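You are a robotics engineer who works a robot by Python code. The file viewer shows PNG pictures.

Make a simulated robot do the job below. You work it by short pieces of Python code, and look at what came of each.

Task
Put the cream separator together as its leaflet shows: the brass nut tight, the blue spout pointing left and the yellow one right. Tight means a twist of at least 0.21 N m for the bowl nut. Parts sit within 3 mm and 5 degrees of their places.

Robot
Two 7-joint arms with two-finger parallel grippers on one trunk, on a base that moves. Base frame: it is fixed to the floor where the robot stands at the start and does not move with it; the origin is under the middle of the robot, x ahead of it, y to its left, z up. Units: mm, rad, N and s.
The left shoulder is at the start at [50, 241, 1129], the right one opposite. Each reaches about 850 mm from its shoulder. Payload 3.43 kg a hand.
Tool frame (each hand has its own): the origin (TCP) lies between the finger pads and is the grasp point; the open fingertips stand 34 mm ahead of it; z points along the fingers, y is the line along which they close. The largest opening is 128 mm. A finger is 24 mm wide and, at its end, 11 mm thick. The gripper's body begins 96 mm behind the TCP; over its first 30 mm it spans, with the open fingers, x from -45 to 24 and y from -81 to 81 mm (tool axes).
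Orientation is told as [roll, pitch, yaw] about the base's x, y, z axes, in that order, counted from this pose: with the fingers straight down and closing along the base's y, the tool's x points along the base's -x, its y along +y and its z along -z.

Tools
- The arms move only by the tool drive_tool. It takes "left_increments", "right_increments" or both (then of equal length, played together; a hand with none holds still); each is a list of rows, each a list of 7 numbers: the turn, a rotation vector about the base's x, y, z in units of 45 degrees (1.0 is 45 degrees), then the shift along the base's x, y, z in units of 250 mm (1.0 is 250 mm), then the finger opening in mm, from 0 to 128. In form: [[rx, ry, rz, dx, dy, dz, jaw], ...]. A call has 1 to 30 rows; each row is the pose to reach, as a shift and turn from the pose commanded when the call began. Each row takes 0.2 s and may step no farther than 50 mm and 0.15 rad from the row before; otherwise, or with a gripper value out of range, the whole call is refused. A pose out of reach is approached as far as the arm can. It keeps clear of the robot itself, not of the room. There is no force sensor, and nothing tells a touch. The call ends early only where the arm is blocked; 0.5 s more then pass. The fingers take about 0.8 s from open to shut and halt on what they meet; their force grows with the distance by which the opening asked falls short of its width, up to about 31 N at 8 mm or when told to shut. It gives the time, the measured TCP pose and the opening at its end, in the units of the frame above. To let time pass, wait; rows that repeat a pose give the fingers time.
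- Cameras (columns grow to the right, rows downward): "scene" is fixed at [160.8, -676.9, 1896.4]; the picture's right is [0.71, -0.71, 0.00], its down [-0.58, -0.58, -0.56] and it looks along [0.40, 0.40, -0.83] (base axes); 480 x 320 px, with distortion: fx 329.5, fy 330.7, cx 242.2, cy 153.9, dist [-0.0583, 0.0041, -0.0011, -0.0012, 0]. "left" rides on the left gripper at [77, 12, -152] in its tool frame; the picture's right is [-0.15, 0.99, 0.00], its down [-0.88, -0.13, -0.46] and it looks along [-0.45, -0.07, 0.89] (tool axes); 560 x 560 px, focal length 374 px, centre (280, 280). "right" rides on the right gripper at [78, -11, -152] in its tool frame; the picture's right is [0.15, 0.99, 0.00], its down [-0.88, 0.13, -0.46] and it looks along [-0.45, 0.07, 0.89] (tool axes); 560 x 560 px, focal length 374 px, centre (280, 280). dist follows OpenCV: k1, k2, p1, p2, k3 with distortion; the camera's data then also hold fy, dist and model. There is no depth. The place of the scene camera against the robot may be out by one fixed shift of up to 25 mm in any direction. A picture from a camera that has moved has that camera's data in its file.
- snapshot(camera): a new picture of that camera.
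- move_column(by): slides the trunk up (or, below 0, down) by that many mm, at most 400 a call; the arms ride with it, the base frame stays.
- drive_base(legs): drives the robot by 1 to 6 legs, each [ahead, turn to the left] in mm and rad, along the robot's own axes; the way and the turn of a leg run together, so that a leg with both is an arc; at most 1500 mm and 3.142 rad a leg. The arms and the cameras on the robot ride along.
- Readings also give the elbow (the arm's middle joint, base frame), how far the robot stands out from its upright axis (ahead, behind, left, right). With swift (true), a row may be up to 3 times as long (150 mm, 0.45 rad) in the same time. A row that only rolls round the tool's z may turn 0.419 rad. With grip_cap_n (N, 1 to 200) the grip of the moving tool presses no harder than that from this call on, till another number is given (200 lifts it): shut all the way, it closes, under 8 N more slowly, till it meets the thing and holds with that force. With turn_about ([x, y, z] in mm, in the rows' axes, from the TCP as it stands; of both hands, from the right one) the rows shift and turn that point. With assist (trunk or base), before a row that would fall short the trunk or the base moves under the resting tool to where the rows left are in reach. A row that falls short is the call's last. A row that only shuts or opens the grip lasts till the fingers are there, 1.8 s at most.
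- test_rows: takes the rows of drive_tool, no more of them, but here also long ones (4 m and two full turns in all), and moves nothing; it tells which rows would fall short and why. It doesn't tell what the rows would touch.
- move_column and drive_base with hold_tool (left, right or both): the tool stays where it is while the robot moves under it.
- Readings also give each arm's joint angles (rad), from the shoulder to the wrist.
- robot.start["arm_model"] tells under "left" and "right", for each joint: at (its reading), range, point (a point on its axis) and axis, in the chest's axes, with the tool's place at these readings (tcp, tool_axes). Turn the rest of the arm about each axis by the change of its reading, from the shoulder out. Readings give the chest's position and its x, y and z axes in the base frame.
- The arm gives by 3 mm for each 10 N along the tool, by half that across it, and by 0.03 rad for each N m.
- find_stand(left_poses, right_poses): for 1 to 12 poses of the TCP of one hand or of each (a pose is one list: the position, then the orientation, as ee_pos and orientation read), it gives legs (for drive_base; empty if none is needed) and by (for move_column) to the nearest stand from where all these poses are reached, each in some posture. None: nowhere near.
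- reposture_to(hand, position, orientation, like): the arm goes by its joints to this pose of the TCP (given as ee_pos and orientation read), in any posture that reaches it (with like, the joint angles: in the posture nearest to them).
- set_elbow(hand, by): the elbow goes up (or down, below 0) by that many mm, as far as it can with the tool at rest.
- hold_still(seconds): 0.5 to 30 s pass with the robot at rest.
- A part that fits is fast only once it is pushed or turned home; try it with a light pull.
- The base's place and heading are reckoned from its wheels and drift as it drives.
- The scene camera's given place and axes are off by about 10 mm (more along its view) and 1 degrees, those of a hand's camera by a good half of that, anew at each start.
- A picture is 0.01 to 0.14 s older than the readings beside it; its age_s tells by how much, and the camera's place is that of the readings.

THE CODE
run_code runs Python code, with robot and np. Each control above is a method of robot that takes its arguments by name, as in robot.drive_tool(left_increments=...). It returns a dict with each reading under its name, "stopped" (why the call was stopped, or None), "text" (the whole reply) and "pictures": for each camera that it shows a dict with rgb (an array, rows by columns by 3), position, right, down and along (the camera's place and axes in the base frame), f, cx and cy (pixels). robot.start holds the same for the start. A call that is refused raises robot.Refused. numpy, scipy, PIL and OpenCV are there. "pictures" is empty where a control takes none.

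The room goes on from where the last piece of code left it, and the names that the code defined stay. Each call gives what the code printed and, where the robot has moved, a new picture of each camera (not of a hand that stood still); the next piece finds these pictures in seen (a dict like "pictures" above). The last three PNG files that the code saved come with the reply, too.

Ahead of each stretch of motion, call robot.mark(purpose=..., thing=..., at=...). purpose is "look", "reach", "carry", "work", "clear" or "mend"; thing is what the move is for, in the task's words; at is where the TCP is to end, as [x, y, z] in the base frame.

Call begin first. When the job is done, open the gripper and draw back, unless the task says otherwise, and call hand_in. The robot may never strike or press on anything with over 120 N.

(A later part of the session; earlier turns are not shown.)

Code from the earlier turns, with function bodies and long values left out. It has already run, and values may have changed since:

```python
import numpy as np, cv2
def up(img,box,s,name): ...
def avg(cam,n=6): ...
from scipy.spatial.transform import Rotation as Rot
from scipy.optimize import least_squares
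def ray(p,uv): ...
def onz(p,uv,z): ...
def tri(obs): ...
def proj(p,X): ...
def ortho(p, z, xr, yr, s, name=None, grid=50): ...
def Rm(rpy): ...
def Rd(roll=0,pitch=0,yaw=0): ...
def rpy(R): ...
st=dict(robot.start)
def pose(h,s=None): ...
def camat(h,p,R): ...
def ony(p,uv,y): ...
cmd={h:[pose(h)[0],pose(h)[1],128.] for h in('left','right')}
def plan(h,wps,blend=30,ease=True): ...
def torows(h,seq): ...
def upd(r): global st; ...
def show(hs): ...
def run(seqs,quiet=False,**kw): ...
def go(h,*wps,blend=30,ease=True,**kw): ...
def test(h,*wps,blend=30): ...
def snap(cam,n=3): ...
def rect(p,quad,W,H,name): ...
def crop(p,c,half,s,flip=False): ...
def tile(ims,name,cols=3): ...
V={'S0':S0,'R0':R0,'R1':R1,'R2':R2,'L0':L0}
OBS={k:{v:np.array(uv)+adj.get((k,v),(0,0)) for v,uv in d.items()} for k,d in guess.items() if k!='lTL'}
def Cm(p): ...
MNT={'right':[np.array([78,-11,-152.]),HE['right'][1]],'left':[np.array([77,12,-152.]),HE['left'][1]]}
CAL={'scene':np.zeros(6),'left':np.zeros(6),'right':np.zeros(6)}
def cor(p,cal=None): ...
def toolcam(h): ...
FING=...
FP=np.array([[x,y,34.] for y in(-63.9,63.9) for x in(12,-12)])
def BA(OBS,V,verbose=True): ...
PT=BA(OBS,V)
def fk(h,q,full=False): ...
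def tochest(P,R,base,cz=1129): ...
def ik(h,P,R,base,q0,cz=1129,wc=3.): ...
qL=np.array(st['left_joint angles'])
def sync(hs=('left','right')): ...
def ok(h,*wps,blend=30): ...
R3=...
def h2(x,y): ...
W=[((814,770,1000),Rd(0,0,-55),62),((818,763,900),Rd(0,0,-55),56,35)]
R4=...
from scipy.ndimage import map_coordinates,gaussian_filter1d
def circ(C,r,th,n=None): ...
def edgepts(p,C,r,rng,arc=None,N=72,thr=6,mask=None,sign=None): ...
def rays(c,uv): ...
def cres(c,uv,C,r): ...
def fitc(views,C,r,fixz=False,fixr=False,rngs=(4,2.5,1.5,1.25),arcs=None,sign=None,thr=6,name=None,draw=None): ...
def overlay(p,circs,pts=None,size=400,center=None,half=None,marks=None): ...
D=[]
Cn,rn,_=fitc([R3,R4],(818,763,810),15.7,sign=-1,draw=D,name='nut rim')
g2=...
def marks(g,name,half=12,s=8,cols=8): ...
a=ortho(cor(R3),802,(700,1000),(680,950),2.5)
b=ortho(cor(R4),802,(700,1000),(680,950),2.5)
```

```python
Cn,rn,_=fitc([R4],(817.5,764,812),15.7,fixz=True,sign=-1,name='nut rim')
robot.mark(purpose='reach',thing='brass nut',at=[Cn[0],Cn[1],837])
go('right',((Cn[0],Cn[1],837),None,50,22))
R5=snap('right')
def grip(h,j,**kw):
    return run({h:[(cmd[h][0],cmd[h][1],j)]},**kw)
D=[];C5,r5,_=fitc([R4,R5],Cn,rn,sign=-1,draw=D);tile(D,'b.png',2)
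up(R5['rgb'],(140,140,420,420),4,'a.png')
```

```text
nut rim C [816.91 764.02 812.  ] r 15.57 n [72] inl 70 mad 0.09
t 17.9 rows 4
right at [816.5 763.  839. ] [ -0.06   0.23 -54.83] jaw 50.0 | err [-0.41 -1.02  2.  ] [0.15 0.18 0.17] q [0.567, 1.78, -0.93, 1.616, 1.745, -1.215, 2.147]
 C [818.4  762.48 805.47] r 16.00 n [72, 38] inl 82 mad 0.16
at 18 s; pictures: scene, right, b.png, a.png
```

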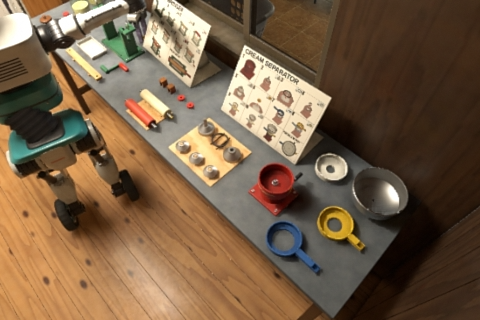

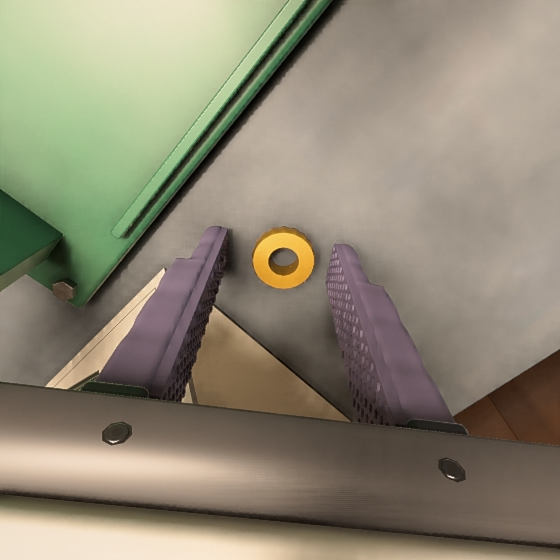

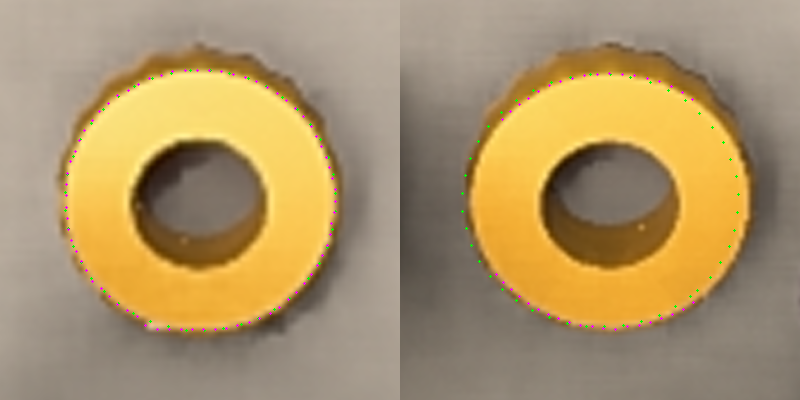

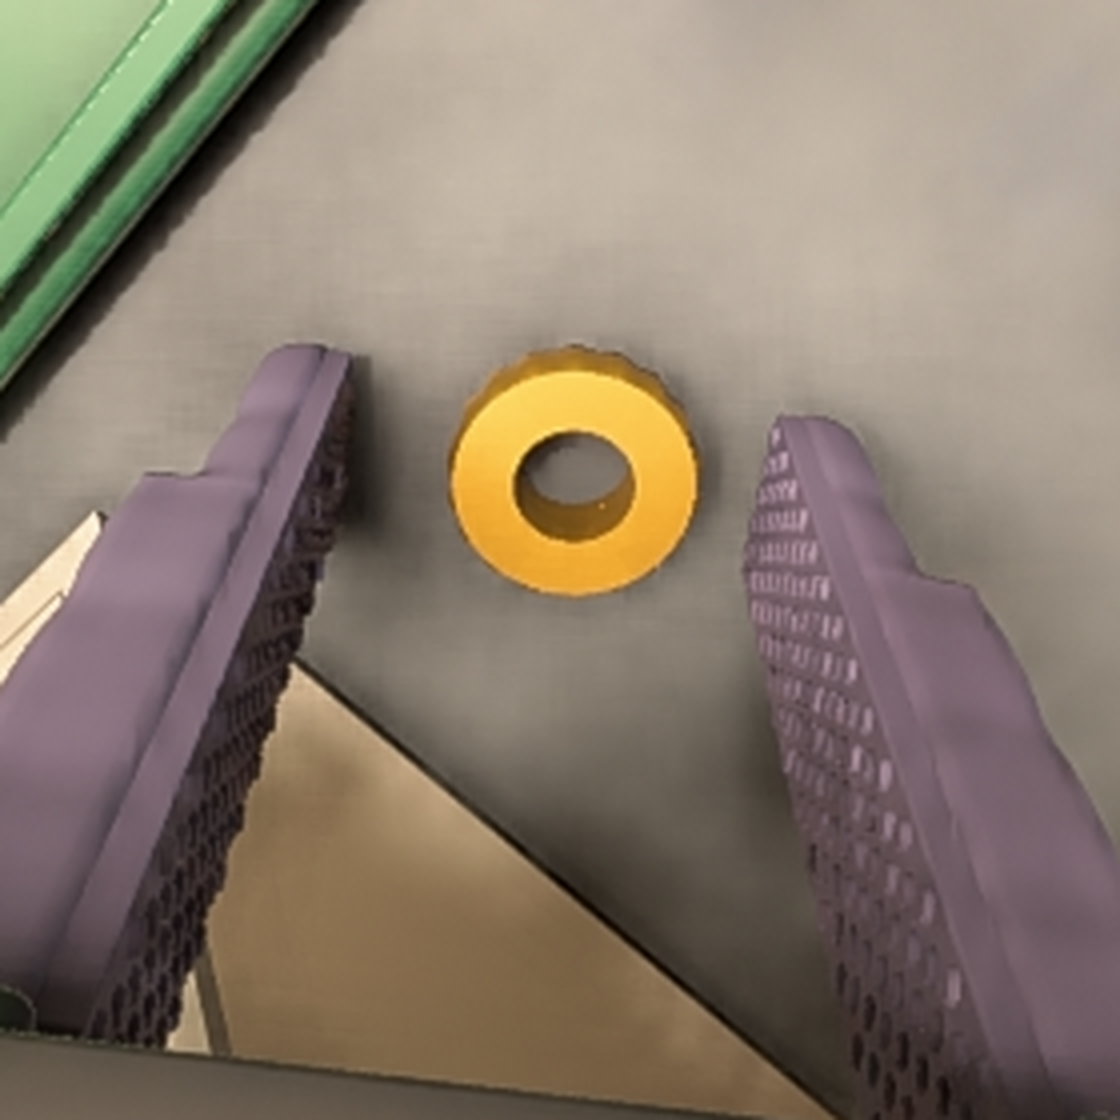

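```python
def tcpc(p):
    t,C=MNT[p['hand']];R=Cm(p)@C.T;return np.array(p['position'])-R@t,R
for p in(R3,R4,R5): print(tcpc(p)[0],np.degrees(rpy(tcpc(p)[1])),p['tcp'][0])
for p in (R4,R5):
    for z in(806,812,818):
        o,d=ray(cor(p),(281,221.5) if p is R4 else (283.2,260.5));C0=o+d*(z-o[2])/d[2]
        fitc([p],C0,15.6*(o[2]-z)/(o[2]-812),fixz=True,sign=-1)
r=robot.snapshot(camera='right');print(r['text'],r['pictures']['right']['position'],R5['position'])
```

```text
[ 769.31  839.97 1108.13] [  0.11   0.29 -34.74] [ 769.6  840.3 1108.3]
[816.98 762.85 899.73] [ -0.03   0.27 -54.8 ] [817.8 763.1 900.4]
[816.29 762.97 836.98] [ -0.16   0.28 -54.78] [816.5 763.  839. ]
 C [818.24 762.57 806.  ] r 15.97 n [72] inl 70 mad 0.09
 C [816.91 764.02 812.  ] r 15.57 n [72] inl 70 mad 0.09
 C [815.59 765.48 818.  ] r 15.18 n [72] inl 70 mad 0.09
 C [819.07 763.38 806.  ] r 16.05 n [72] inl 72 mad 0.05
 C [817.24 765.32 812.  ] r 15.51 n [72] inl 72 mad 0.05
 C [815.41 767.27 818.  ] r 14.98 n [72] inl 72 mad 0.05
taken [763.1 820.  989.4] [763.1 820.  989.4]
at 18 s; pictures: none, as the robot has not moved
```

```python
grip('right',0)
R6=snap('right')
robot.mark(purpose='carry',thing='brass nut',at=[800,790,1090])
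W=[((815,768,960),None,0,35),((790,800,1090),Rd(0,0,-35),0)]
if st['right_gripper_width']>25 and ok('right',*W):
    go('right',*W);R7=snap('right')
    tile([crop(R6,(280,265),60,6),crop(R7,(280,265),60,6)],'a.png',2)
```

```text
t 18.5 rows 1
right at [816.5 763.  839.1] [ -0.06   0.23 -54.83] jaw 31.5 | err [-0.41 -1.02  2.1 ] [0.15 0.18 0.17] q [0.567, 1.78, -0.93, 1.616, 1.745, -1.215, 2.147]
TEST: every row is in reach
t 20.6 rows 8
right at [ 789.2  800.5 1090.6] [ -0.     0.23 -35.12] jaw 31.5 | err [-0.8  0.5  0.6] [ 0.13  0.19 -0.12] q [0.136, 1.976, 0.045, 1.463, 1.963, -1.789, 1.85]
at 21 s; pictures: scene, right, a.png
```

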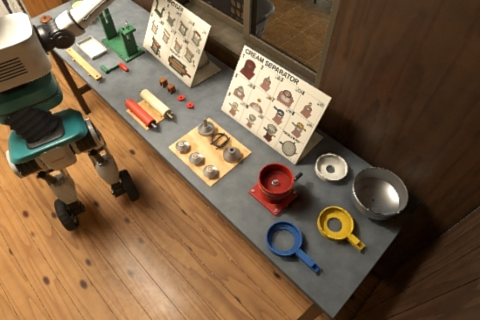

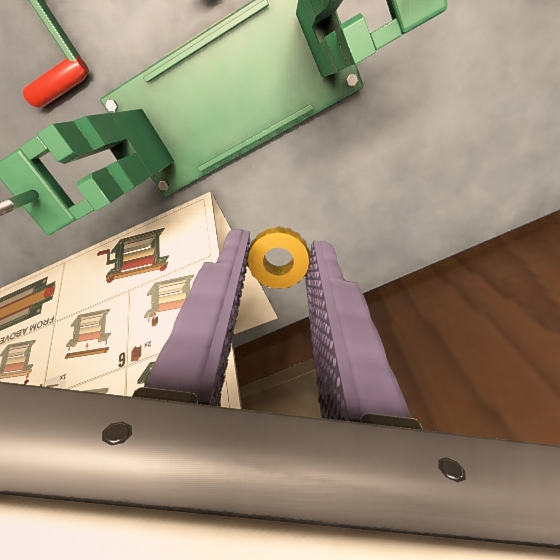

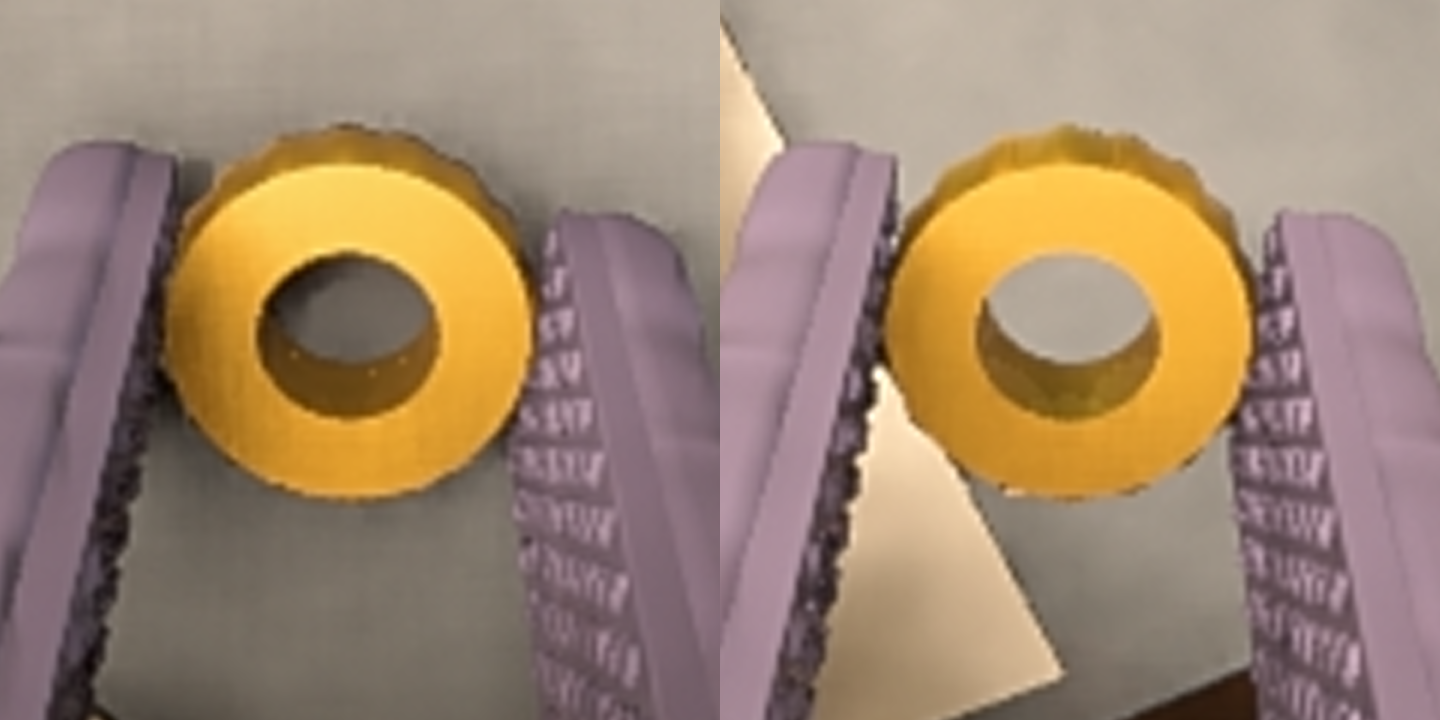

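```python
b=(250,-240,0.)
tasksR={'park':((620,-560,1130),0),'nut':((637,-343,1030),0),'nut+':((637,-343,1030),120),'nut-':((637,-343,1030),-100),'blue':((526,-550,850),0),'blueP':((637,-283,1000),180),'yel':((698,-640,850),0),'white':((815,-425,850),90),'white-':((815,-425,850),-90),'tank':((780,-610,900),90),'tankP':((540,-343,1180),90)}
for cz in(1129,1215):
  for k,(P,yaw) in tasksR.items():
    o=[]
    for q0 in(np.array([-.5,2.2,.7,1.7,2.1,-1.5,.7]),np.array([2.3,.7,-2.,1.7,1.9,-1.5,.7])):
        q0=q0.copy();q0[6]-=np.radians(yaw)
        q,e,m,el=ik('right',P,Rd(0,0,yaw),b,q0,cz);o.append('%s e%.0f m%.2f el%s'%(q.round(1),e,m,el.round()))
    print(cz,k,' | '.join(o))
tasksL={'bowl':((640,65,900),0),'disc':((522,62,860),0),'disc1':((522,-109,860),0),'sep':((637,-343,960),0),'sepHi':((637,-343,1080),0),'sepHi45':((637,-343,1080),-45)}
for cz in(1129,1215):
  for k,(P,yaw) in tasksL.items():
    q,e,m,el=ik('left',P,Rd(0,0,yaw),b,qL,cz);print(cz,k,q,'e%.0f m%.2f'%(e,m),el.round())
```

```text
1129 park [-0.3  2.2  0.7  1.8  2.3 -1.7  0.6] e0 m0.31 el[ 371. -720. 1314.] | [ 2.4  1.1 -1.8  1.8  2.1 -2.   0.8] e0 m0.05 el[ 416. -745. 1245.]
1129 nut [-1.2  2.6  1.5  1.9  2.  -1.6  1.3] e3 m0.00 el[ 548. -633. 1238.] | [ 2.1  0.6 -1.7  1.9  2.  -1.6  1.3] e0 m0.43 el[ 542. -628. 1256.]
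1129 nut+ [-1.2  2.6  1.5  1.9  2.  -1.6 -0.8] e3 m0.00 el[ 548. -633. 1238.] | [ 2.1  0.6 -1.7  1.9  2.  -1.6 -0.8] e0 m0.43 el[ 543. -628. 1255.]
1129 nut- [-1.   2.6  1.4  1.9  2.1 -1.5  3. ] e8 m0.00 el[ 530. -634. 1272.] | [ 2.3  0.5 -1.9  1.9  2.1 -1.4  3. ] e0 m0.04 el[ 519. -617. 1302.]
1129 blue [-0.5  2.   0.2  2.5  1.5 -1.1  1. ] e0 m0.05 el[ 372. -767. 1226.] | [ 1.1  1.5 -1.2  2.5  1.4 -1.5  1. ] e0 m0.05 el[ 344. -788. 1112.]
1129 blueP [-1.2  2.6  1.5  2.   1.9 -1.4 -1.8] e48 m0.00 el[ 548. -633. 1237.] | [ 2.   0.4 -1.7  1.8  1.9 -1.5 -1.7] e0 m0.48 el[ 573. -577. 1242.]
1129 yel [-0.9  2.2  0.4  1.7  1.9 -1.   0.4] e0 m0.28 el[ 452. -730. 1234.] | [ 1.4  1.2 -1.5  1.7  1.5 -1.5  0.5] e0 m0.52 el[ 426. -765. 1111.]
1129 white [-1.2  2.6  0.8  1.5  2.  -1.  -0.8] e54 m0.00 el[ 550. -637. 1226.] | [ 1.5  0.5 -1.6  1.2  1.6 -1.5 -0.8] e0 m0.54 el[ 581. -612. 1116.]
1129 white- [-1.2  2.6  0.8  1.5  2.  -1.   2.3] e54 m0.00 el[ 550. -637. 1226.] | [ 1.5  0.5 -1.6  1.2  1.6 -1.5  2.3] e0 m0.53 el[ 581. -612. 1116.]
1129 tank [-1.   2.4  0.7  1.4  2.1 -1.2 -1.2] e0 m0.12 el[ 507. -688. 1234.] | [ 1.6  0.9 -1.7  1.4  1.6 -1.6 -1.1] e0 m0.46 el[ 500. -719. 1141.]
1129 tankP [-0.7  2.6  1.6  1.9  2.4 -1.8 -0.2] e6 m0.00 el[ 473. -633. 1338.] | [ 2.4  0.5 -1.5  1.9  2.4 -1.8 -0.1] e0 m0.19 el[ 490. -626. 1327.]
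1215 park [-0.4  2.1  0.6  2.   2.1 -1.5  0.7] e0 m0.43 el[ 377. -737. 1374.] | [ 2.1  1.2 -1.7  2.   1.9 -1.8  0.8] e0 m0.18 el[ 413. -762. 1284.]
1215 nut [-1.2  2.6  1.3  2.   1.9 -1.4  1.3] e6 m0.00 el[ 549. -634. 1320.] | [ 1.9  0.6 -1.7  2.   1.8 -1.5  1.4] e0 m0.53 el[ 560. -633. 1291.]
1215 nut+ [-1.2  2.6  1.3  2.   1.9 -1.4 -0.8] e6 m0.00 el[ 549. -634. 1320.] | [ 1.9  0.6 -1.7  2.   1.8 -1.5 -0.7] e0 m0.53 el[ 560. -633. 1290.]
1215 nut- [-1.1  2.6  1.2  2.   1.9 -1.3  3. ] e15 m0.00 el[ 543. -634. 1333.] | [ 2.2  0.5 -2.1  2.   2.  -1.2  3. ] e0 m0.00 el[ 534. -602. 1379.]
1215 blue [-0.9  2.1  0.2  2.4  1.2 -0.8  1.2] e0 m0.15 el[ 442. -744. 1299.] | [ 0.7  1.4 -1.2  2.4  1.1 -1.3  1. ] e0 m0.15 el[ 354. -783. 1166.]
1215 blueP [-1.2  2.6  1.2  2.1  1.8 -1.2 -1.7] e56 m0.00 el[ 550. -634. 1318.] | [ 1.8  0.4 -1.7  1.9  1.7 -1.4 -1.7] e0 m0.57 el[ 590. -578. 1273.]
1215 yel [-1.1  2.3  0.4  1.6  1.9 -0.8  0.4] e0 m0.05 el[ 491. -714. 1291.] | [ 1.1  1.2 -1.4  1.6  1.4 -1.3  0.5] e0 m0.66 el[ 430. -757. 1157.]
1215 white [-1.2  2.6  0.7  1.6  1.9 -0.8 -0.8] e91 m0.00 el[ 550. -640. 1309.] | [ 1.3  0.5 -1.6  1.1  1.4 -1.4 -0.9] e0 m0.62 el[ 578. -601. 1143.]
1215 white- [-1.2  2.6  0.7  1.6  1.9 -0.8  2.3] e91 m0.00 el[ 550. -640. 1309.] | [ 1.3  0.5 -1.5  1.1  1.4 -1.4  2.3] e0 m0.59 el[ 576. -600. 1137.]
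1215 tank [-1.2  2.5  0.5  1.3  2.2 -1.  -1.3] e0 m0.00 el[ 534. -666. 1300.] | [ 1.4  0.9 -1.5  1.3  1.5 -1.4 -1.1] e0 m0.57 el[ 501. -715. 1178.]
1215 tankP [-0.7  2.6  1.3  2.1  2.4 -1.5 -0.2] e0 m0.00 el[ 468. -635. 1426.] | [ 2.2  0.6 -1.5  2.1  2.2 -1.7 -0. ] e0 m0.35 el[ 512. -640. 1378.]
1129 bowl [ 1.65  1.19 -1.63  2.07  1.6  -1.56  0.87] e0 m0.44 [ 432.  282. 1138.]
1129 disc [ 1.16  1.47 -1.3   2.49  1.44 -1.52  1.02] e0 m0.02 [ 349.  307. 1113.]
1129 disc1 [ 1.65  0.7  -1.79  2.43  1.48 -1.42  1.73] e0 m0.08 [ 549.  187. 1144.]
1129 sep [ 1.84 -0.09 -1.65  1.43  1.85 -1.51  1.5 ] e0 m0.32 [ 596.  -45. 1210.]
1129 sepHi [ 2.09 -0.11 -1.59  1.26  2.08 -1.66  1.39] e0 m0.29 [ 566.  -53. 1280.]
1129 sepHi45 [ 2.09 -0.11 -1.58  1.26  2.08 -1.66  0.6 ] e0 m0.29 [ 566.  -53. 1280.]
1215 bowl [ 1.31  1.17 -1.53  2.03  1.39 -1.44  0.87] e0 m0.48 [ 434.  279. 1180.]
1215 disc [ 0.79  1.39 -1.26  2.4   1.13 -1.36  1.03] e0 m0.12 [ 357.  303. 1167.]
1215 disc1 [ 1.29  0.71 -1.78  2.34  1.14 -1.45  1.68] e0 m0.17 [ 537.  188. 1141.]
1215 sep [ 1.63 -0.09 -1.69  1.46  1.64 -1.45  1.54] e0 m0.31 [ 607.  -46. 1230.]
1215 sepHi [ 1.92 -0.09 -1.63  1.4   1.93 -1.54  1.47] e0 m0.31 [ 589.  -46. 1318.]
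1215 sepHi45 [ 1.92 -0.09 -1.63  1.4   1.92 -1.54  0.69] e0 m0.31 [ 589.  -46. 1318.]
at 21 s; pictures: none, as the robot has not moved
```

```python
def base(): return tuple(st['robot x, y, heading'])
def chestT():
    return np.array(st['chest position']),np.array(st['chest axes']).T
cp,cR=chestT()
Ppark=cp+cR@np.array([370,-325,-19.]);Rpark=Rd(0,0,np.degrees(base()[2])+20)
qP,e,m,el=ik('right',Ppark,Rpark,(cp[0],cp[1],base()[2]),np.array([2.3,.9,-1.8,1.8,2.1,-1.8,.4]),cp[2]);print(Ppark,qP,e,m,el)
q0=np.array(st['right_joint angles'])
for a in np.linspace(0,1,9):
    p,R,pts=fk('right',q0+(qP-q0)*a,True);print(cp+cR@p,np.degrees(rpy(cR@R)),(cp+cR@pts[3]).round())
```

```text
[ 561.86  887.72 1109.37] [ 2.33  1.12 -1.77  1.86  2.04 -1.93  0.45] 0.0385100577633478 0.07590547107504486 [ 691.61  641.74 1231.09]
[ 789.89  800.87 1089.47] [ -0.02   0.24 -34.99] [ 678.  531. 1253.]
[ 778.16  786.17 1062.03] [  0.19   7.55 -24.77] [ 686.  509. 1216.]
[ 752.97  793.81 1037.07] [  3.15  14.1  -10.81] [ 694.  505. 1179.]
[ 718.03  816.66 1022.98] [ 8.65 17.76  6.76] [ 702.  520. 1149.]
[ 677.72  845.03 1023.02] [14.55 17.04 26.4 ] [ 708.  547. 1133.]
[ 637.03  870.17 1035.59] [17.72 12.39 45.93] [ 712.  580. 1134.]
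[ 601.2   886.62 1056.52] [16.14  6.11 64.21] [ 711.  611. 1153.]
[ 575.    892.5  1081.77] [ 9.73  1.21 81.04] [ 705.  634. 1187.]
[ 561.62  888.09 1109.31] [ 0.01 -0.01 95.74] [ 692.  642. 1231.]
at 21 s; pictures: none, as the robot has not moved
```

```python
robot.mark(purpose='carry',thing='brass nut',at=[590,-570,1110])
r=robot.drive_base(legs=[[-880,0]]);upd(r);print(r['stopped'],base(),st['right_ee_pos']);sync()
R8=snap('right');S4=snap('scene')
cp,cR=chestT()
Ppark=cp+cR@np.array([370,-325,-19.]);Rpark=Rd(0,0,np.degrees(base()[2])+20)
print(Ppark)
up(R8['rgb'],(0,0,560,560),2,'a.png')
```

```text
None (-57.1, -240.2, 1.318) [579.3, -49.8, 1090.8]
[ 350.61   37.92 1109.68]
at 25 s; pictures: scene, right, left, a.png
```

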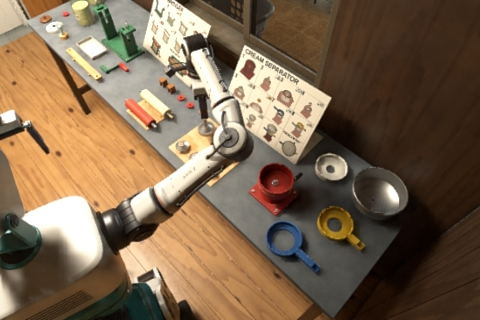

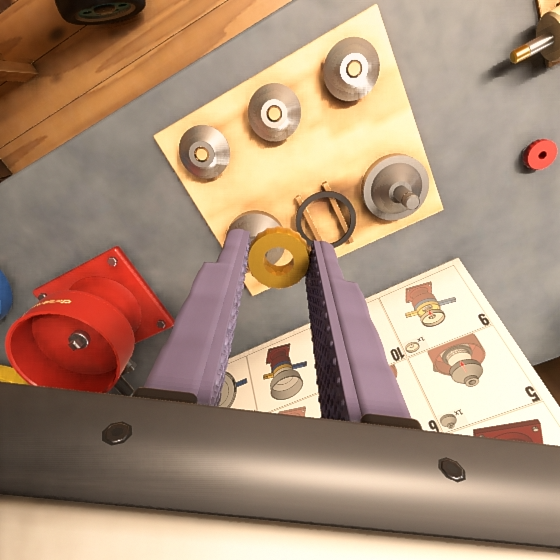

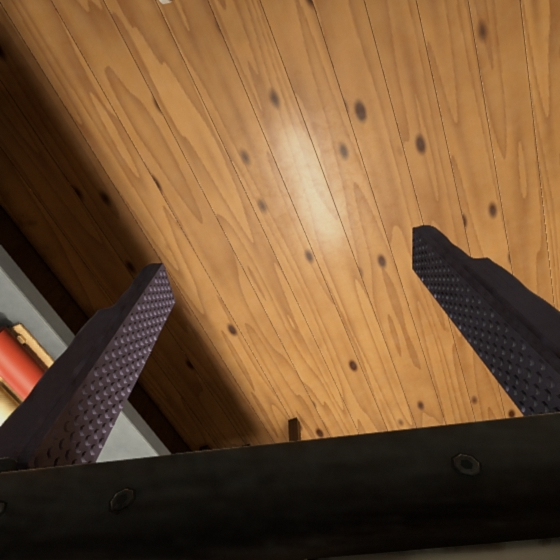

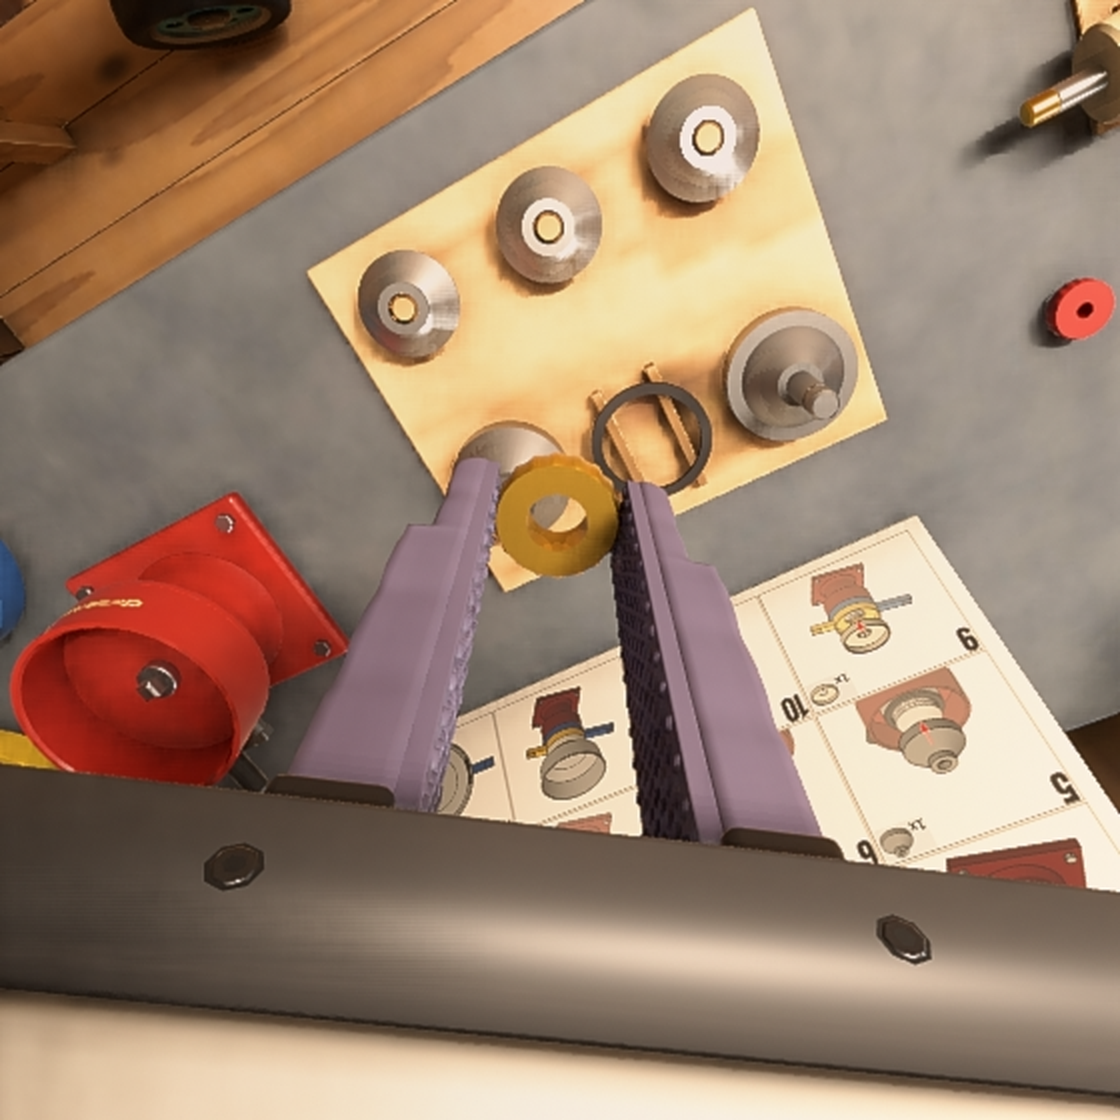

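```python
c=cor(R8)
for k,uv in(('bNR',h2(307,271)),('bNL',h2(754,8)),('bFL',h2(887,419)),('bFR',h2(505,592)),('lBL',h2(918,515))): print(k,onz(c,uv,PT[k][2])-PT[k])
print('edge',onz(c,h2(583,1),800),onz(c,h2(5,362),800))
r=robot.reposture_to(hand='right',position=[float(x) for x in Ppark],orientation=[float(x) for x in rpy(Rpark)],like=[float(x) for x in qP]);upd(r);sync();print(r['text'])
```

```text
bNR [-0.84 -4.13  0.  ]
bNL [ 5.7  -5.27  0.  ]
bFL [ 1.87 -9.91  0.  ]
bFR [-1.62 -7.61  0.  ]
lBL [ 2.72 -9.36  0.  ]
edge [443.83  29.36 800.  ] [ 445.18 -346.67  800.  ]
Traceback (most recent call last):
  File "code25", line 5, in <module>
    r=robot.reposture_to(hand='right',position=[float(x) for x in Ppark],orientation=[float(x) for x in rpy(Rpark)],like=[float(x) for x in qP]);upd(r);sync();print(r['text'])
Refused: it found no way there; nothing moved
at 25 s; pictures: scene
```

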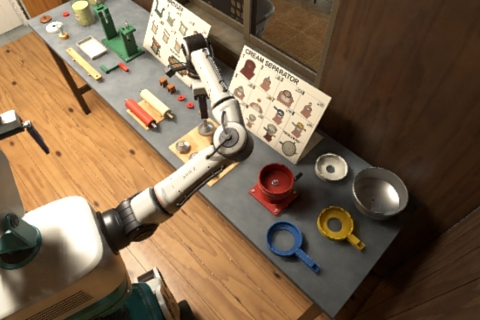

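```python
cp,cR=chestT();q0=np.array(st['right_joint angles']);bb=(cp[0],cp[1],base()[2])
c_=[]
for P in [(370,-325,-19),(370,-325,-70),(370,-325,-100),(370,-325,-130),(400,-350,-90),(340,-360,-100)]:
  for pit in(0,-15):
    Pw=cp+cR@np.array(P,float);Rw=Rot.from_euler('z',base()[2]).as_matrix()@Rd(0,pit,20)
    q,e,m,el=ik('right',Pw,Rw,bb,np.array([1.8,1.1,-1.6,1.8,1.8,-1.8,.4]),cp[2])
    zs=[fk('right',q0+(q-q0)*a)[0][2] for a in np.linspace(0,1,21)]
    print(P,pit,q,'m %.2f sink %.0f minz %.0f'%(m,min(zs[0],zs[-1])-min(zs),min(zs)+cp[2]));c_.append((Pw,Rw,q))
```

```text
(370, -325, -19) 0 [ 2.33  1.11 -1.77  1.86  2.04 -1.93  0.45] m 0.08 sink 69 minz 1021
(370, -325, -19) -15 [ 2.18  1.3  -1.51  2.05  1.92 -1.83  0.48] m 0.18 sink 47 minz 1043
(370, -325, -70) 0 [ 2.19  1.18 -1.74  1.97  1.95 -1.85  0.47] m 0.16 sink 53 minz 1005
(370, -325, -70) -15 [ 1.99  1.37 -1.44  2.16  1.83 -1.74  0.48] m 0.27 sink 34 minz 1025
(370, -325, -100) 0 [ 2.09  1.22 -1.72  2.02  1.89 -1.8   0.48] m 0.20 sink 36 minz 993
(370, -325, -100) -15 [ 1.86  1.41 -1.4   2.21  1.77 -1.68  0.48] m 0.31 sink 18 minz 1010
(370, -325, -130) 0 [ 1.99  1.24 -1.69  2.06  1.82 -1.75  0.48] m 0.25 sink 22 minz 977
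(370, -325, -130) -15 [ 1.71  1.44 -1.34  2.25  1.7  -1.61  0.47] m 0.26 sink 8 minz 991
(400, -350, -90) 0 [ 2.11  1.18 -1.75  1.87  1.86 -1.82  0.35] m 0.19 sink 49 minz 989
(400, -350, -90) -15 [ 1.9   1.38 -1.45  2.06  1.75 -1.68  0.36] m 0.32 sink 29 minz 1009
(340, -360, -100) 0 [ 2.05  1.37 -1.62  2.09  1.87 -1.89  0.41] m 0.12 sink 24 minz 1004
(340, -360, -100) -15 [ 0.41  1.92 -0.1   2.25  1.97 -1.36  0.25] m 0.27 sink 0 minz 1029
at 25 s; pictures: none, as the robot has not moved
```

```python
Pw,Rw,q=c_[4]
r=robot.reposture_to(hand='right',position=[float(x) for x in Pw],orientation=[float(x) for x in rpy(Rw)],like=[float(x) for x in q]);upd(r);sync();print(r['text'])
if not r['stopped'] and st['right_gripper_width']>28:
    r=robot.drive_base(legs=[[0,-base()[2]],[272,0]]);upd(r);sync();print(r['text'])
    R9=snap('right');L1=snap('left');S5=snap('scene')
    up(R9['rgb'],(0,0,560,560),2,'a.png');up(L1['rgb'],(0,0,560,560),2,'b.png')
```

```text
t: 29.3
left_ee_pos: [51.4, 186.5, 1100.9]
left_orientation: [-0.001, 0.0, 1.324]
left_gripper_width: 127.7
left_joint angles: [1.822, 0.12, -1.232, 1.342, 1.747, -1.979, 1.302]
left_elbow: [-220.0, 161.0, 1215.6]
right_ee_pos: [350.9, 37.6, 1028.4]
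right_orientation: [0.003, -0.001, 1.667]
right_gripper_width: 31.5
right_joint angles: [1.998, 1.229, -1.607, 2.026, 1.869, -1.833, 0.489]
right_elbow: [495.4, -214.4, 1179.5]
trunk travel left (down, up): [-300.0, 101.0]
robot x, y, heading: [-57.2, -240.6, 1.318]
stands out: [486.0, 280.0, 327.0, 590.0]
chest position: [-55.5, -241.1, 1129.6]
chest axes: [[0.2469, 0.969, 0.0], [-0.969, 0.2469, 0.0], [0.0, 0.0, 1.0]]
t: 34.8
left_ee_pos: [658.9, -231.1, 1099.4]
left_orientation: [0.001, 0.0, 0.014]
left_gripper_width: 127.7
left_joint angles: [1.822, 0.12, -1.232, 1.342, 1.747, -1.979, 1.302]
left_elbow: [564.5, 27.0, 1213.3]
right_ee_pos: [592.0, -557.3, 1028.8]
right_orientation: [0.004, 0.001, 0.355]
right_gripper_width: 31.5
right_joint angles: [1.997, 1.227, -1.604, 2.025, 1.869, -1.834, 0.492]
right_elbow: [386.4, -760.6, 1180.5]
trunk travel left (down, up): [-301.0, 100.0]
robot x, y, heading: [218.9, -239.1, 0.01]
stands out: [486.0, 280.0, 327.0, 589.0]
chest position: [219.4, -237.3, 1131.2]
chest axes: [[0.9999, 0.0112, -0.0003], [-0.0112, 0.9999, 0.0], [0.0003, 0.0, 1.0]]
at 35 s; pictures: scene, right, left, a.png, b.png
```

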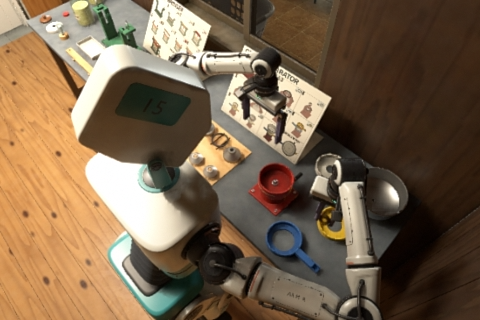

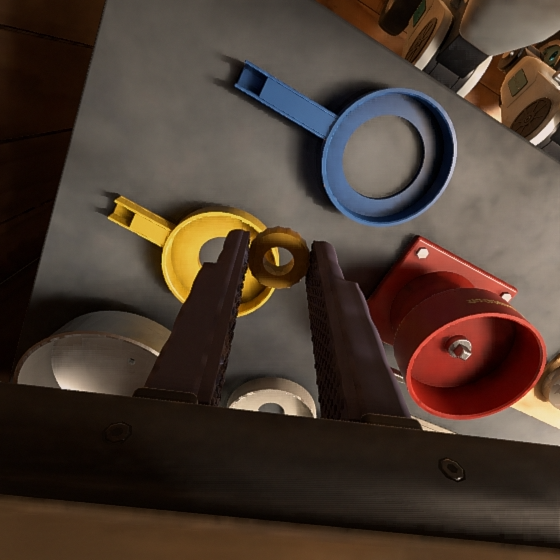

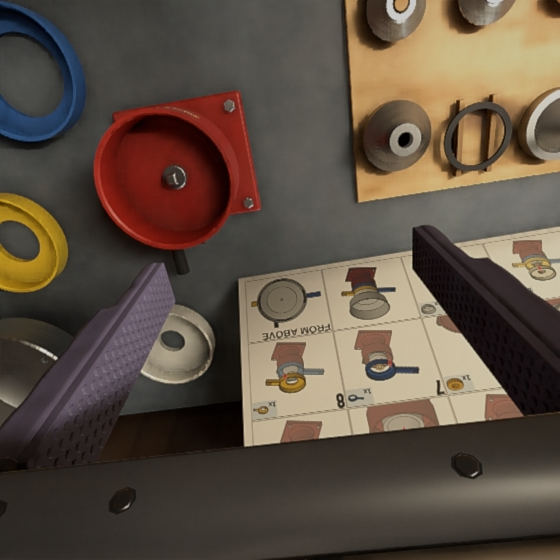

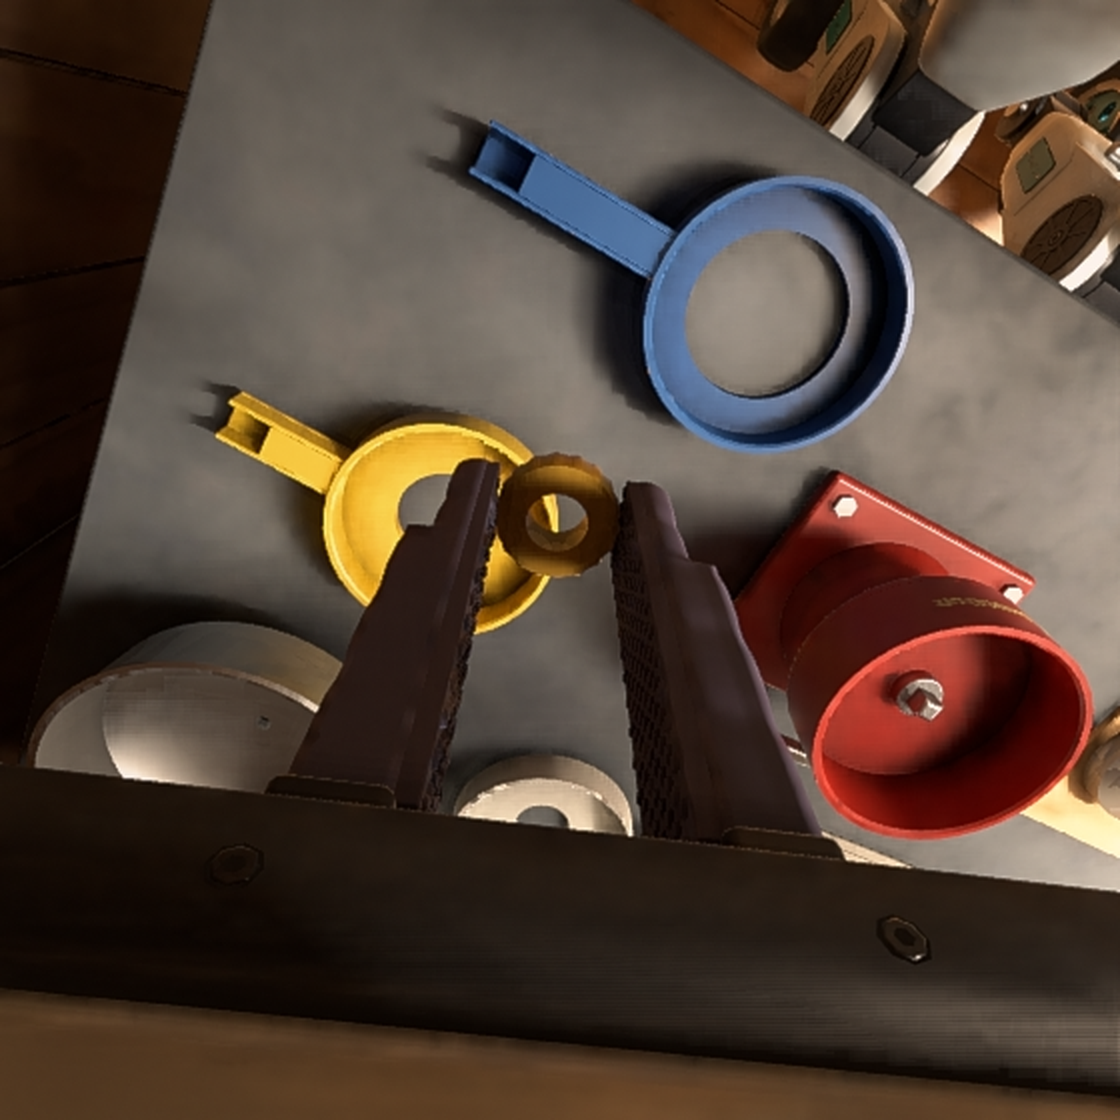

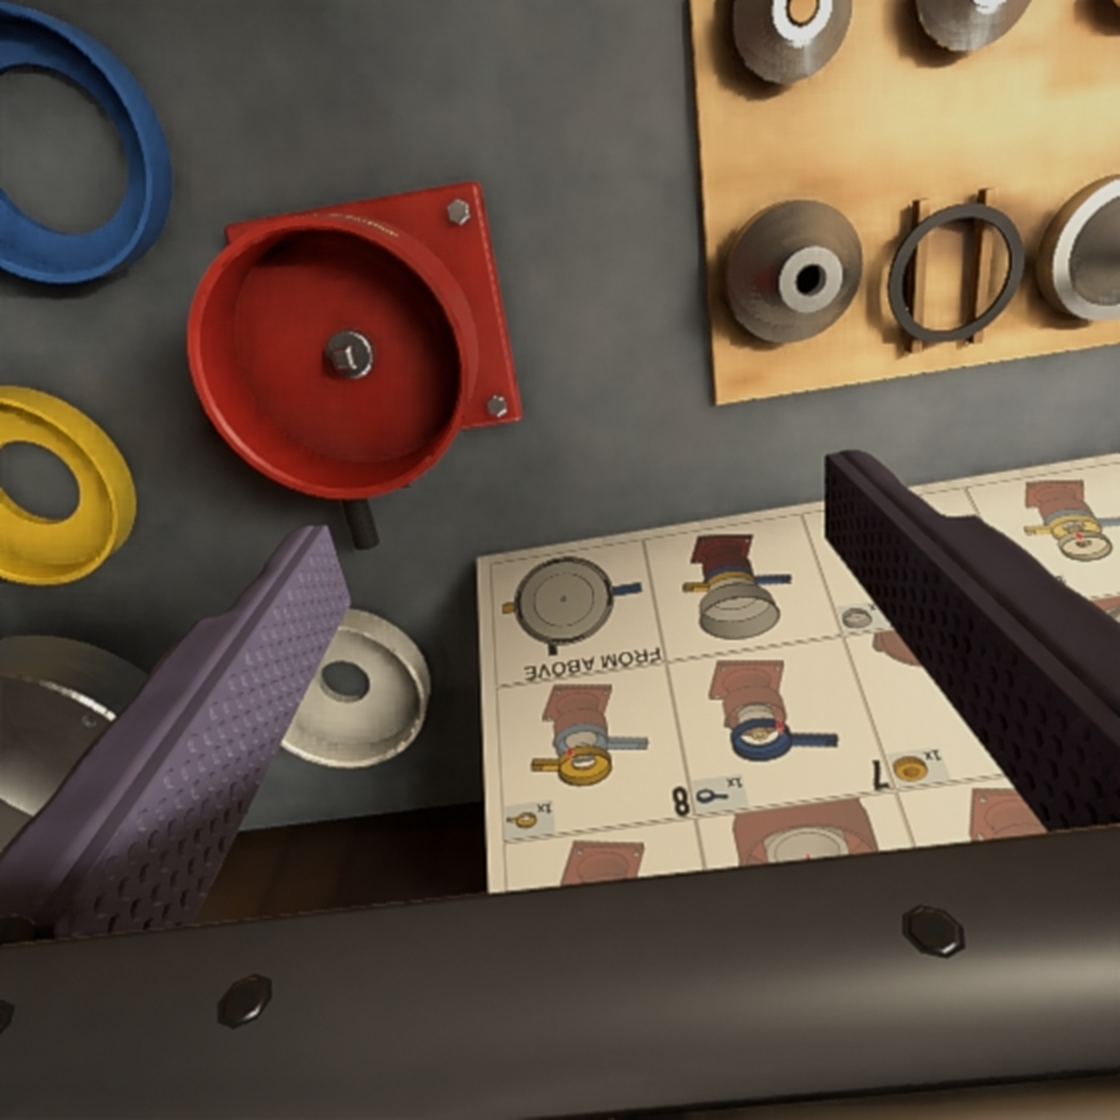

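```python
V.update(R5=R5,R7=R7,R8=R8,R9=R9,L1=L1)
g3={'bNR':{'R8':h2(307,271)},'bNL':{'R8':h2(754,8)},'bFL':{'R8':h2(887,419)},'bFR':{'R8':h2(505,592),'L1':h2(717,405)},'lBL':{'R8':h2(918,515)},'lBR':{'L1':h2(477,557)},
'sNR':{'R9':h2(845,506)},'sNL':{'R8':h2(224,523),'R9':h2(1013,594),'L1':h2(458,212)},'sFL':{'R8':h2(321,649),'L1':h2(497,406)},
'd1':{'R8':h2(402,307)},'d2':{'R8':h2(548,227)},'d3':{'R8':h2(708,138)},
'peg':{'R1':(210-17.5+(1180-980)/14,188-17.5+330/14),'R2':(165-17.5+185/14,58-17.5+(835-490)/14),'L1':h2(342,358),'R9':h2(927,708),'R8':h2(150,690)},
'tankhole':{'R9':h2(264,722),'L1':h2(89,719)}}
marks(g3,'a.png',10,10,8)
```

```text
at 35 s; pictures: a.png
```

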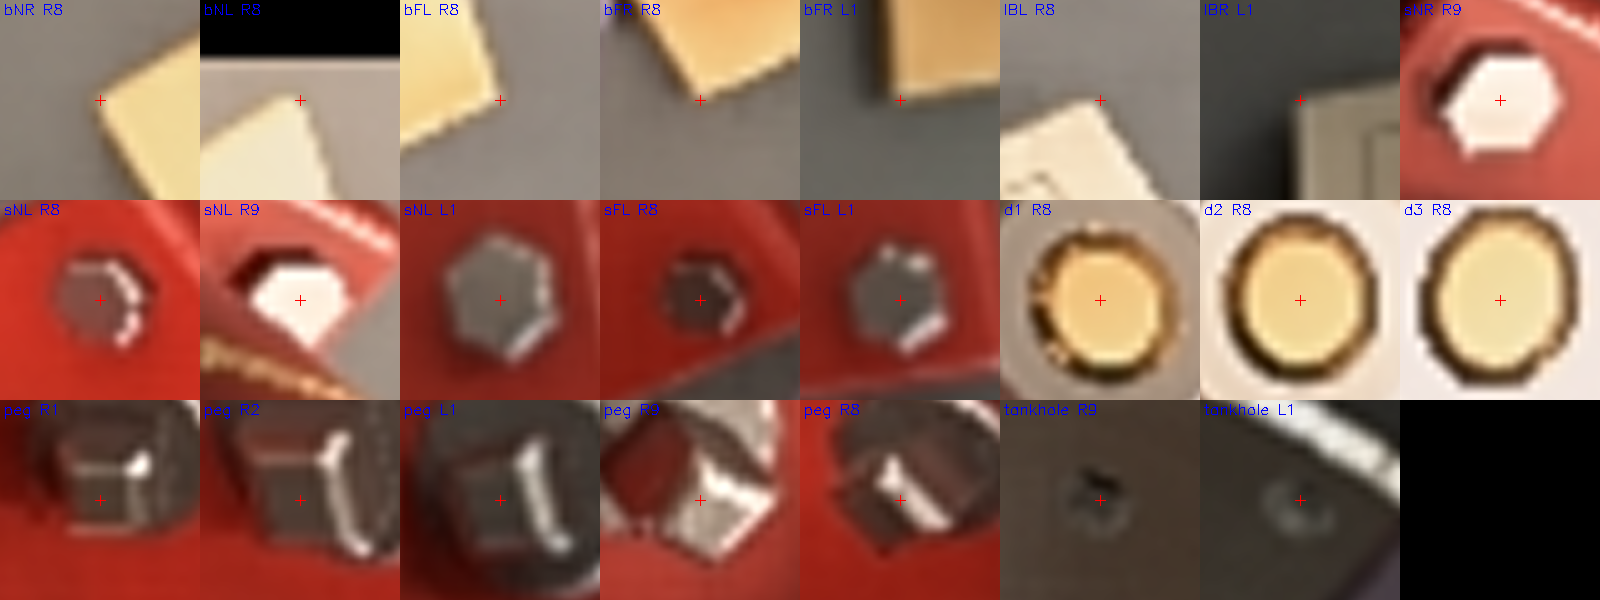

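```python
adj3={('bNR','R8'):(-.4,0),('bNL','R8'):(0,-.9),('bFL','R8'):(0,-.3),('bFR','R8'):(-.2,0),('bFR','L1'):(-.5,0),('lBL','R8'):(-.5,-.3),('sNR','R9'):(.3,.3),('sNL','R9'):(0,.7),('sNL','R8'):(-.4,.2),('sNL','L1'):(0,-.2),('sFL','L1'):(0,0),('d1','R8'):(.5,.6),('d3','R8'):(-.2,-.3),
('peg','R1'):(.3,0),('peg','R2'):(0,.3),('peg','L1'):(-.5,.5),('peg','R9'):(2,1),('peg','R8'):(-1.5,1.2),('tankhole','L1'):(-.2,.6)}
for k,d in g3.items():
    for v,uv in d.items(): OBS.setdefault(k,{})[v]=np.array(uv)+adj3.get((k,v),(0,0))
OBS.update({'wlBL':{'R3':np.array(h2(386,436))+(-.3,-1.2),'R4':np.array(h2(376,459))+(-1.3,-.3)},'wscrew':{'R3':np.array(h2(297,425))+(0,-.3),'R4':np.array(h2(216,494))+(.2,-.5)},
'rail1':{'R3':np.array(h2(366,400))+(-.8,-.8),'R4':np.array(h2(319,407))+(-5.3,0)},'rail2':{'R3':np.array(h2(573,290))+(-.6,-1.2),'R4':np.array(h2(621,21))+(-1,-2.8)},'rail3':{'R3':np.array(h2(272,240))+(-2.9,-.4),'R4':np.array(h2(22,166))+(-4.8,.4)},
'up1':{'R3':np.array(h2(259,289))+(-.7,-1.6),'R4':np.array(h2(49,268))+(0,-.5)}})
for v in('S0','R0','R1','R2','L0'): V[v]['grp']='A'
V['R8']['grp']='B'
GR={'A':np.zeros(3),'B':np.zeros(3)}
def cor(p,cal=None,gr=None,own=None):
    d=(cal or CAL)[p.get('hand','scene')];C=Cm(p);M=C@Rot.from_rotvec(d[3:]).as_matrix();o=np.array(p['position'])+C@d[:3]
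    e=own if own is not None else p.get('own')
    if e is not None: o=o+e[:3];M=Rot.from_rotvec(e[3:]).as_matrix()@M
    if p.get('grp'):
        g=(gr or GR)[p['grp']];cz,sz=np.cos(g[2]),np.sin(g[2]);Z=np.array([[cz,-sz,0],[sz,cz,0],[0,0,1]]);pv=np.array([600,-200,0.])
        o=Z@(o-pv)+pv+[g[0],g[1],0];M=Z@M
    q=dict(p);q.update(position=o,right=M[:,0],down=M[:,1],along=M[:,2]);return q
from scipy.sparse import lil_matrix
CIR={}   # name: dict(C,r,views={v:arc},sign)
def BA2(rng=None,sig_t=.35,sig_r=.0006,show_=True):
    if rng:
        for k,c in CIR.items():
            c['E']={v:edgepts(V[v],c['C'],c['r'],rng,a,N=48,sign=c.get('sign'),mask=V[v].get('mask')) for v,a in c['views'].items()}
    pn=[k for k in OBS if len(OBS[k])>1];cn=list(CIR)
    vn=sorted({v for k in pn for v in OBS[k]}|{v for c in CIR.values() for v in c['E']});gn=list(GR)
    idx={};x0=[]
    def add(key,val): idx[key]=np.arange(len(x0),len(x0)+len(val));x0.extend(val)
    for h in CAL: add(h,CAL[h])
    add('fw',[0,0,0])
    for g in gn: add('g'+g,GR[g])
    for v in vn: add('v'+v,V[v].get('own',np.zeros(6)))
    for k in pn: add('p'+k,tri([(cor(V[v]),uv) for v,uv in OBS[k].items()])[0])
    for k in cn: add('c'+k,list(CIR[k]['C'])+[CIR[k]['r']])
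    def vdep(v): return ['v'+v,V[v].get('hand','scene')]+(['g'+V[v]['grp']] if V[v].get('grp') else [])
    def f(x,dep=None):
        cal={h:x[idx[h]] for h in CAL};gr={g:x[idx['g'+g]] for g in gn};cams={v:cor(V[v],cal,gr,x[idx['v'+v]]) for v in vn};res=[]
        def put(r,d,tag):
            res.append(np.ravel(r))
            if dep is not None: dep.append((len(res[-1]),d,tag))
        for k in pn:
            for v,uv in OBS[k].items(): put((proj(cams[v],x[idx['p'+k]])[0]-uv)/.45,['p'+k]+vdep(v),(k,v))
        for k in cn:
            c=x[idx['c'+k]]
            for v,e in CIR[k]['E'].items():
                if len(e): put(cres(cams[v],e,c[:3],c[3])/.7,['c'+k]+vdep(v),(k,v))
        fw=x[idx['fw']]
        for h in FING: put((proj(cor(toolcam(h),cal),FP+np.sign(FP)*fw)-np.array(FING[h]))/.7,[h,'fw'],('fing',h))
        put(fw/np.array([1,.7,.5]),['fw'],None)
        put(cal['scene']/np.r_[[18]*3,[.015]*3],['scene'],None)
        for h in('left','right'): put(cal[h]/np.r_[[5]*3,[.009]*3],[h],None)
        for v in vn: put(x[idx['v'+v]]/np.r_[[sig_t]*3,[sig_r]*3],['v'+v],None)
        for g in gn: put(gr[g]/[30,30,.05],['g'+g],None)
        return np.concatenate(res)
    x=np.array(x0,float);dep=[];r0=f(x,dep);S=lil_matrix((len(r0),len(x)),dtype=int);i=0;isd=np.zeros(len(r0),bool)
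    for n,d,tag in dep:
        for k in d: S[i:i+n,idx[k]]=1
        isd[i:i+n]=tag is not None;i+=n
    from scipy.optimize._numdiff import approx_derivative,group_columns
    S=S.tocsr();grp=group_columns(S)
    for it in range(6):
        r=f(x);J=approx_derivative(f,x,method='2-point',abs_step=1e-6,f0=r,sparsity=(S,grp)).toarray()
        w=np.where(isd,1/(1+(r/(4 if it==0 and not rng else .9))**2),1);H=J.T@(J*w[:,None])+1e-9*np.eye(len(x));dx=-np.linalg.solve(H,J.T@(w*r));x=x+dx
    sd=np.sqrt(np.diag(np.linalg.inv(H)));r=f(x)
    for h in CAL: CAL[h]=x[idx[h]].copy();print(h,CAL[h][:3],np.degrees(CAL[h][3:]),'sd',sd[idx[h]][:3],np.degrees(sd[idx[h]][3:]))
    for g in gn: GR[g]=x[idx['g'+g]].copy();print(g,GR[g][:2],np.degrees(GR[g][2]).round(2))
    for v in vn: V[v]['own']=x[idx['v'+v]].copy()
    for k in pn: PT[k]=x[idx['p'+k]].copy()
    for k in cn: c=x[idx['c'+k]];CIR[k]['C']=c[:3].copy();CIR[k]['r']=c[3]
    i=0;bad=[];mads={}
    for n,d,tag in dep:
        if tag:
            m=np.median(abs(r[i:i+n]));mads.setdefault(tag[0],[]).append('%s:%.1f'%(tag[1],m))
        i+=n
    if show_:
        print('fw',x[idx['fw']],mads['fing'],'own',{v:V[v]['own'][:3].round(1).tolist() for v in vn})
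        for k in (pn if show_==2 else []): print(k,PT[k],mads[k])
        for k in cn: print(k,CIR[k]['C'],'r %.2f'%CIR[k]['r'],'sdz %.1f'%sd[idx['c'+k]][2],' '.join(mads.get(k,[])))
BA2(show_=2)
```

```text
scene [-4.14  2.88 -4.46] [ 0.19 -0.83 -0.97] sd [8.04 8.65 5.08] [0.39 0.36 0.21]
left [-5.56 -6.4   3.05] [0.41 0.09 0.28] sd [0.66 0.67 1.3 ] [0.15 0.16 0.11]
right [ 1.62 -1.06  1.72] [ 0.26 -0.44 -0.18] sd [0.5  0.53 1.21] [0.13 0.12 0.09]
A [-0.33  4.68] -0.13
B [ 0.45 10.4 ] 0.79
fw [-0.16  1.12 -0.15] ['right:0.2', 'left:0.4'] own {'L0': [0.1, 0.0, 0.0], 'L1': [-0.2, 0.0, -0.0], 'R0': [-0.0, 0.0, -0.0], 'R1': [0.1, -0.0, -0.1], 'R2': [-0.1, -0.0, -0.1], 'R3': [0.0, 0.1, -0.0], 'R4': [-0.0, -0.1, 0.0], 'R8': [0.0, 0.0, 0.2], 'R9': [0.2, -0.0, 0.0], 'S0': [-0.0, -0.0, 0.0]}
bNR [ 482.63 -149.54  802.99] ['S0:0.3', 'R0:0.1', 'R1:0.3', 'L0:0.1', 'R8:0.2']
bFR [ 707.57 -145.26  804.39] ['S0:0.8', 'R1:0.5', 'R2:0.1', 'L0:0.1', 'R8:0.4', 'L1:0.2']
bFL [702.51 115.1  803.36] ['S0:0.5', 'R1:0.7', 'L0:0.3', 'R8:0.8']
bNL [477.59 111.1  800.65] ['S0:0.4', 'L0:0.2', 'R8:0.1']
lBR [ 787.87 -306.82  804.66] ['S0:0.7', 'R1:0.1', 'R2:0.2', 'L0:0.2', 'L1:0.5']
lBL [770.71 114.94 804.15] ['S0:0.2', 'R1:0.1', 'R2:0.4', 'L0:0.4', 'R8:0.1']
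lTR [ 939.92 -300.77 1065.43] ['S0:0.1', 'R2:0.0']
sNR [ 585.4  -391.02  814.32] ['S0:0.3', 'R0:0.3', 'R1:0.3', 'R9:0.1']
sNL [ 582.95 -276.68  815.13] ['S0:0.5', 'R0:0.5', 'R1:0.4', 'R8:0.1', 'R9:0.1', 'L1:0.1']
sFL [ 687.35 -274.46  815.12] ['R1:0.3', 'R2:0.3', 'R8:0.1', 'L1:0.2']
d1 [ 521.45 -104.33  833.14] ['S0:0.1', 'R0:0.7', 'R1:0.4', 'L0:0.0', 'R8:0.2']
d2 [519.82 -19.1  833.81] ['R1:0.7', 'L0:0.2', 'R8:0.3']
d3 [518.41  66.48 832.82] ['R0:0.5', 'L0:0.4', 'R8:0.5']
hood [ 637.58 -102.5   846.27] ['S0:0.2', 'R1:0.3', 'R2:0.3', 'L0:0.2']
peg [ 636.17 -332.78  892.3 ] ['R1:0.7', 'R2:0.3', 'L1:1.1', 'R9:1.2', 'R8:0.8']
tankhole [ 878.64 -613.29  806.85] ['R9:0.1', 'L1:0.1']
wlBL [774.34 715.01 806.24] ['R3:0.1', 'R4:0.0']
wscrew [743.44 675.27 819.82] ['R3:0.3', 'R4:0.1']
rail1 [748.62 719.35 817.48] ['R3:0.0', 'R4:0.0']
rail2 [747.52 857.86 818.83] ['R3:0.4', 'R4:0.1']
rail3 [651.5  719.92 820.23] ['R3:0.8', 'R4:0.2']
up1 [668.34 699.73 814.45] ['R3:0.2', 'R4:0.1']
at 35 s; pictures: none, as the robot has not moved
```

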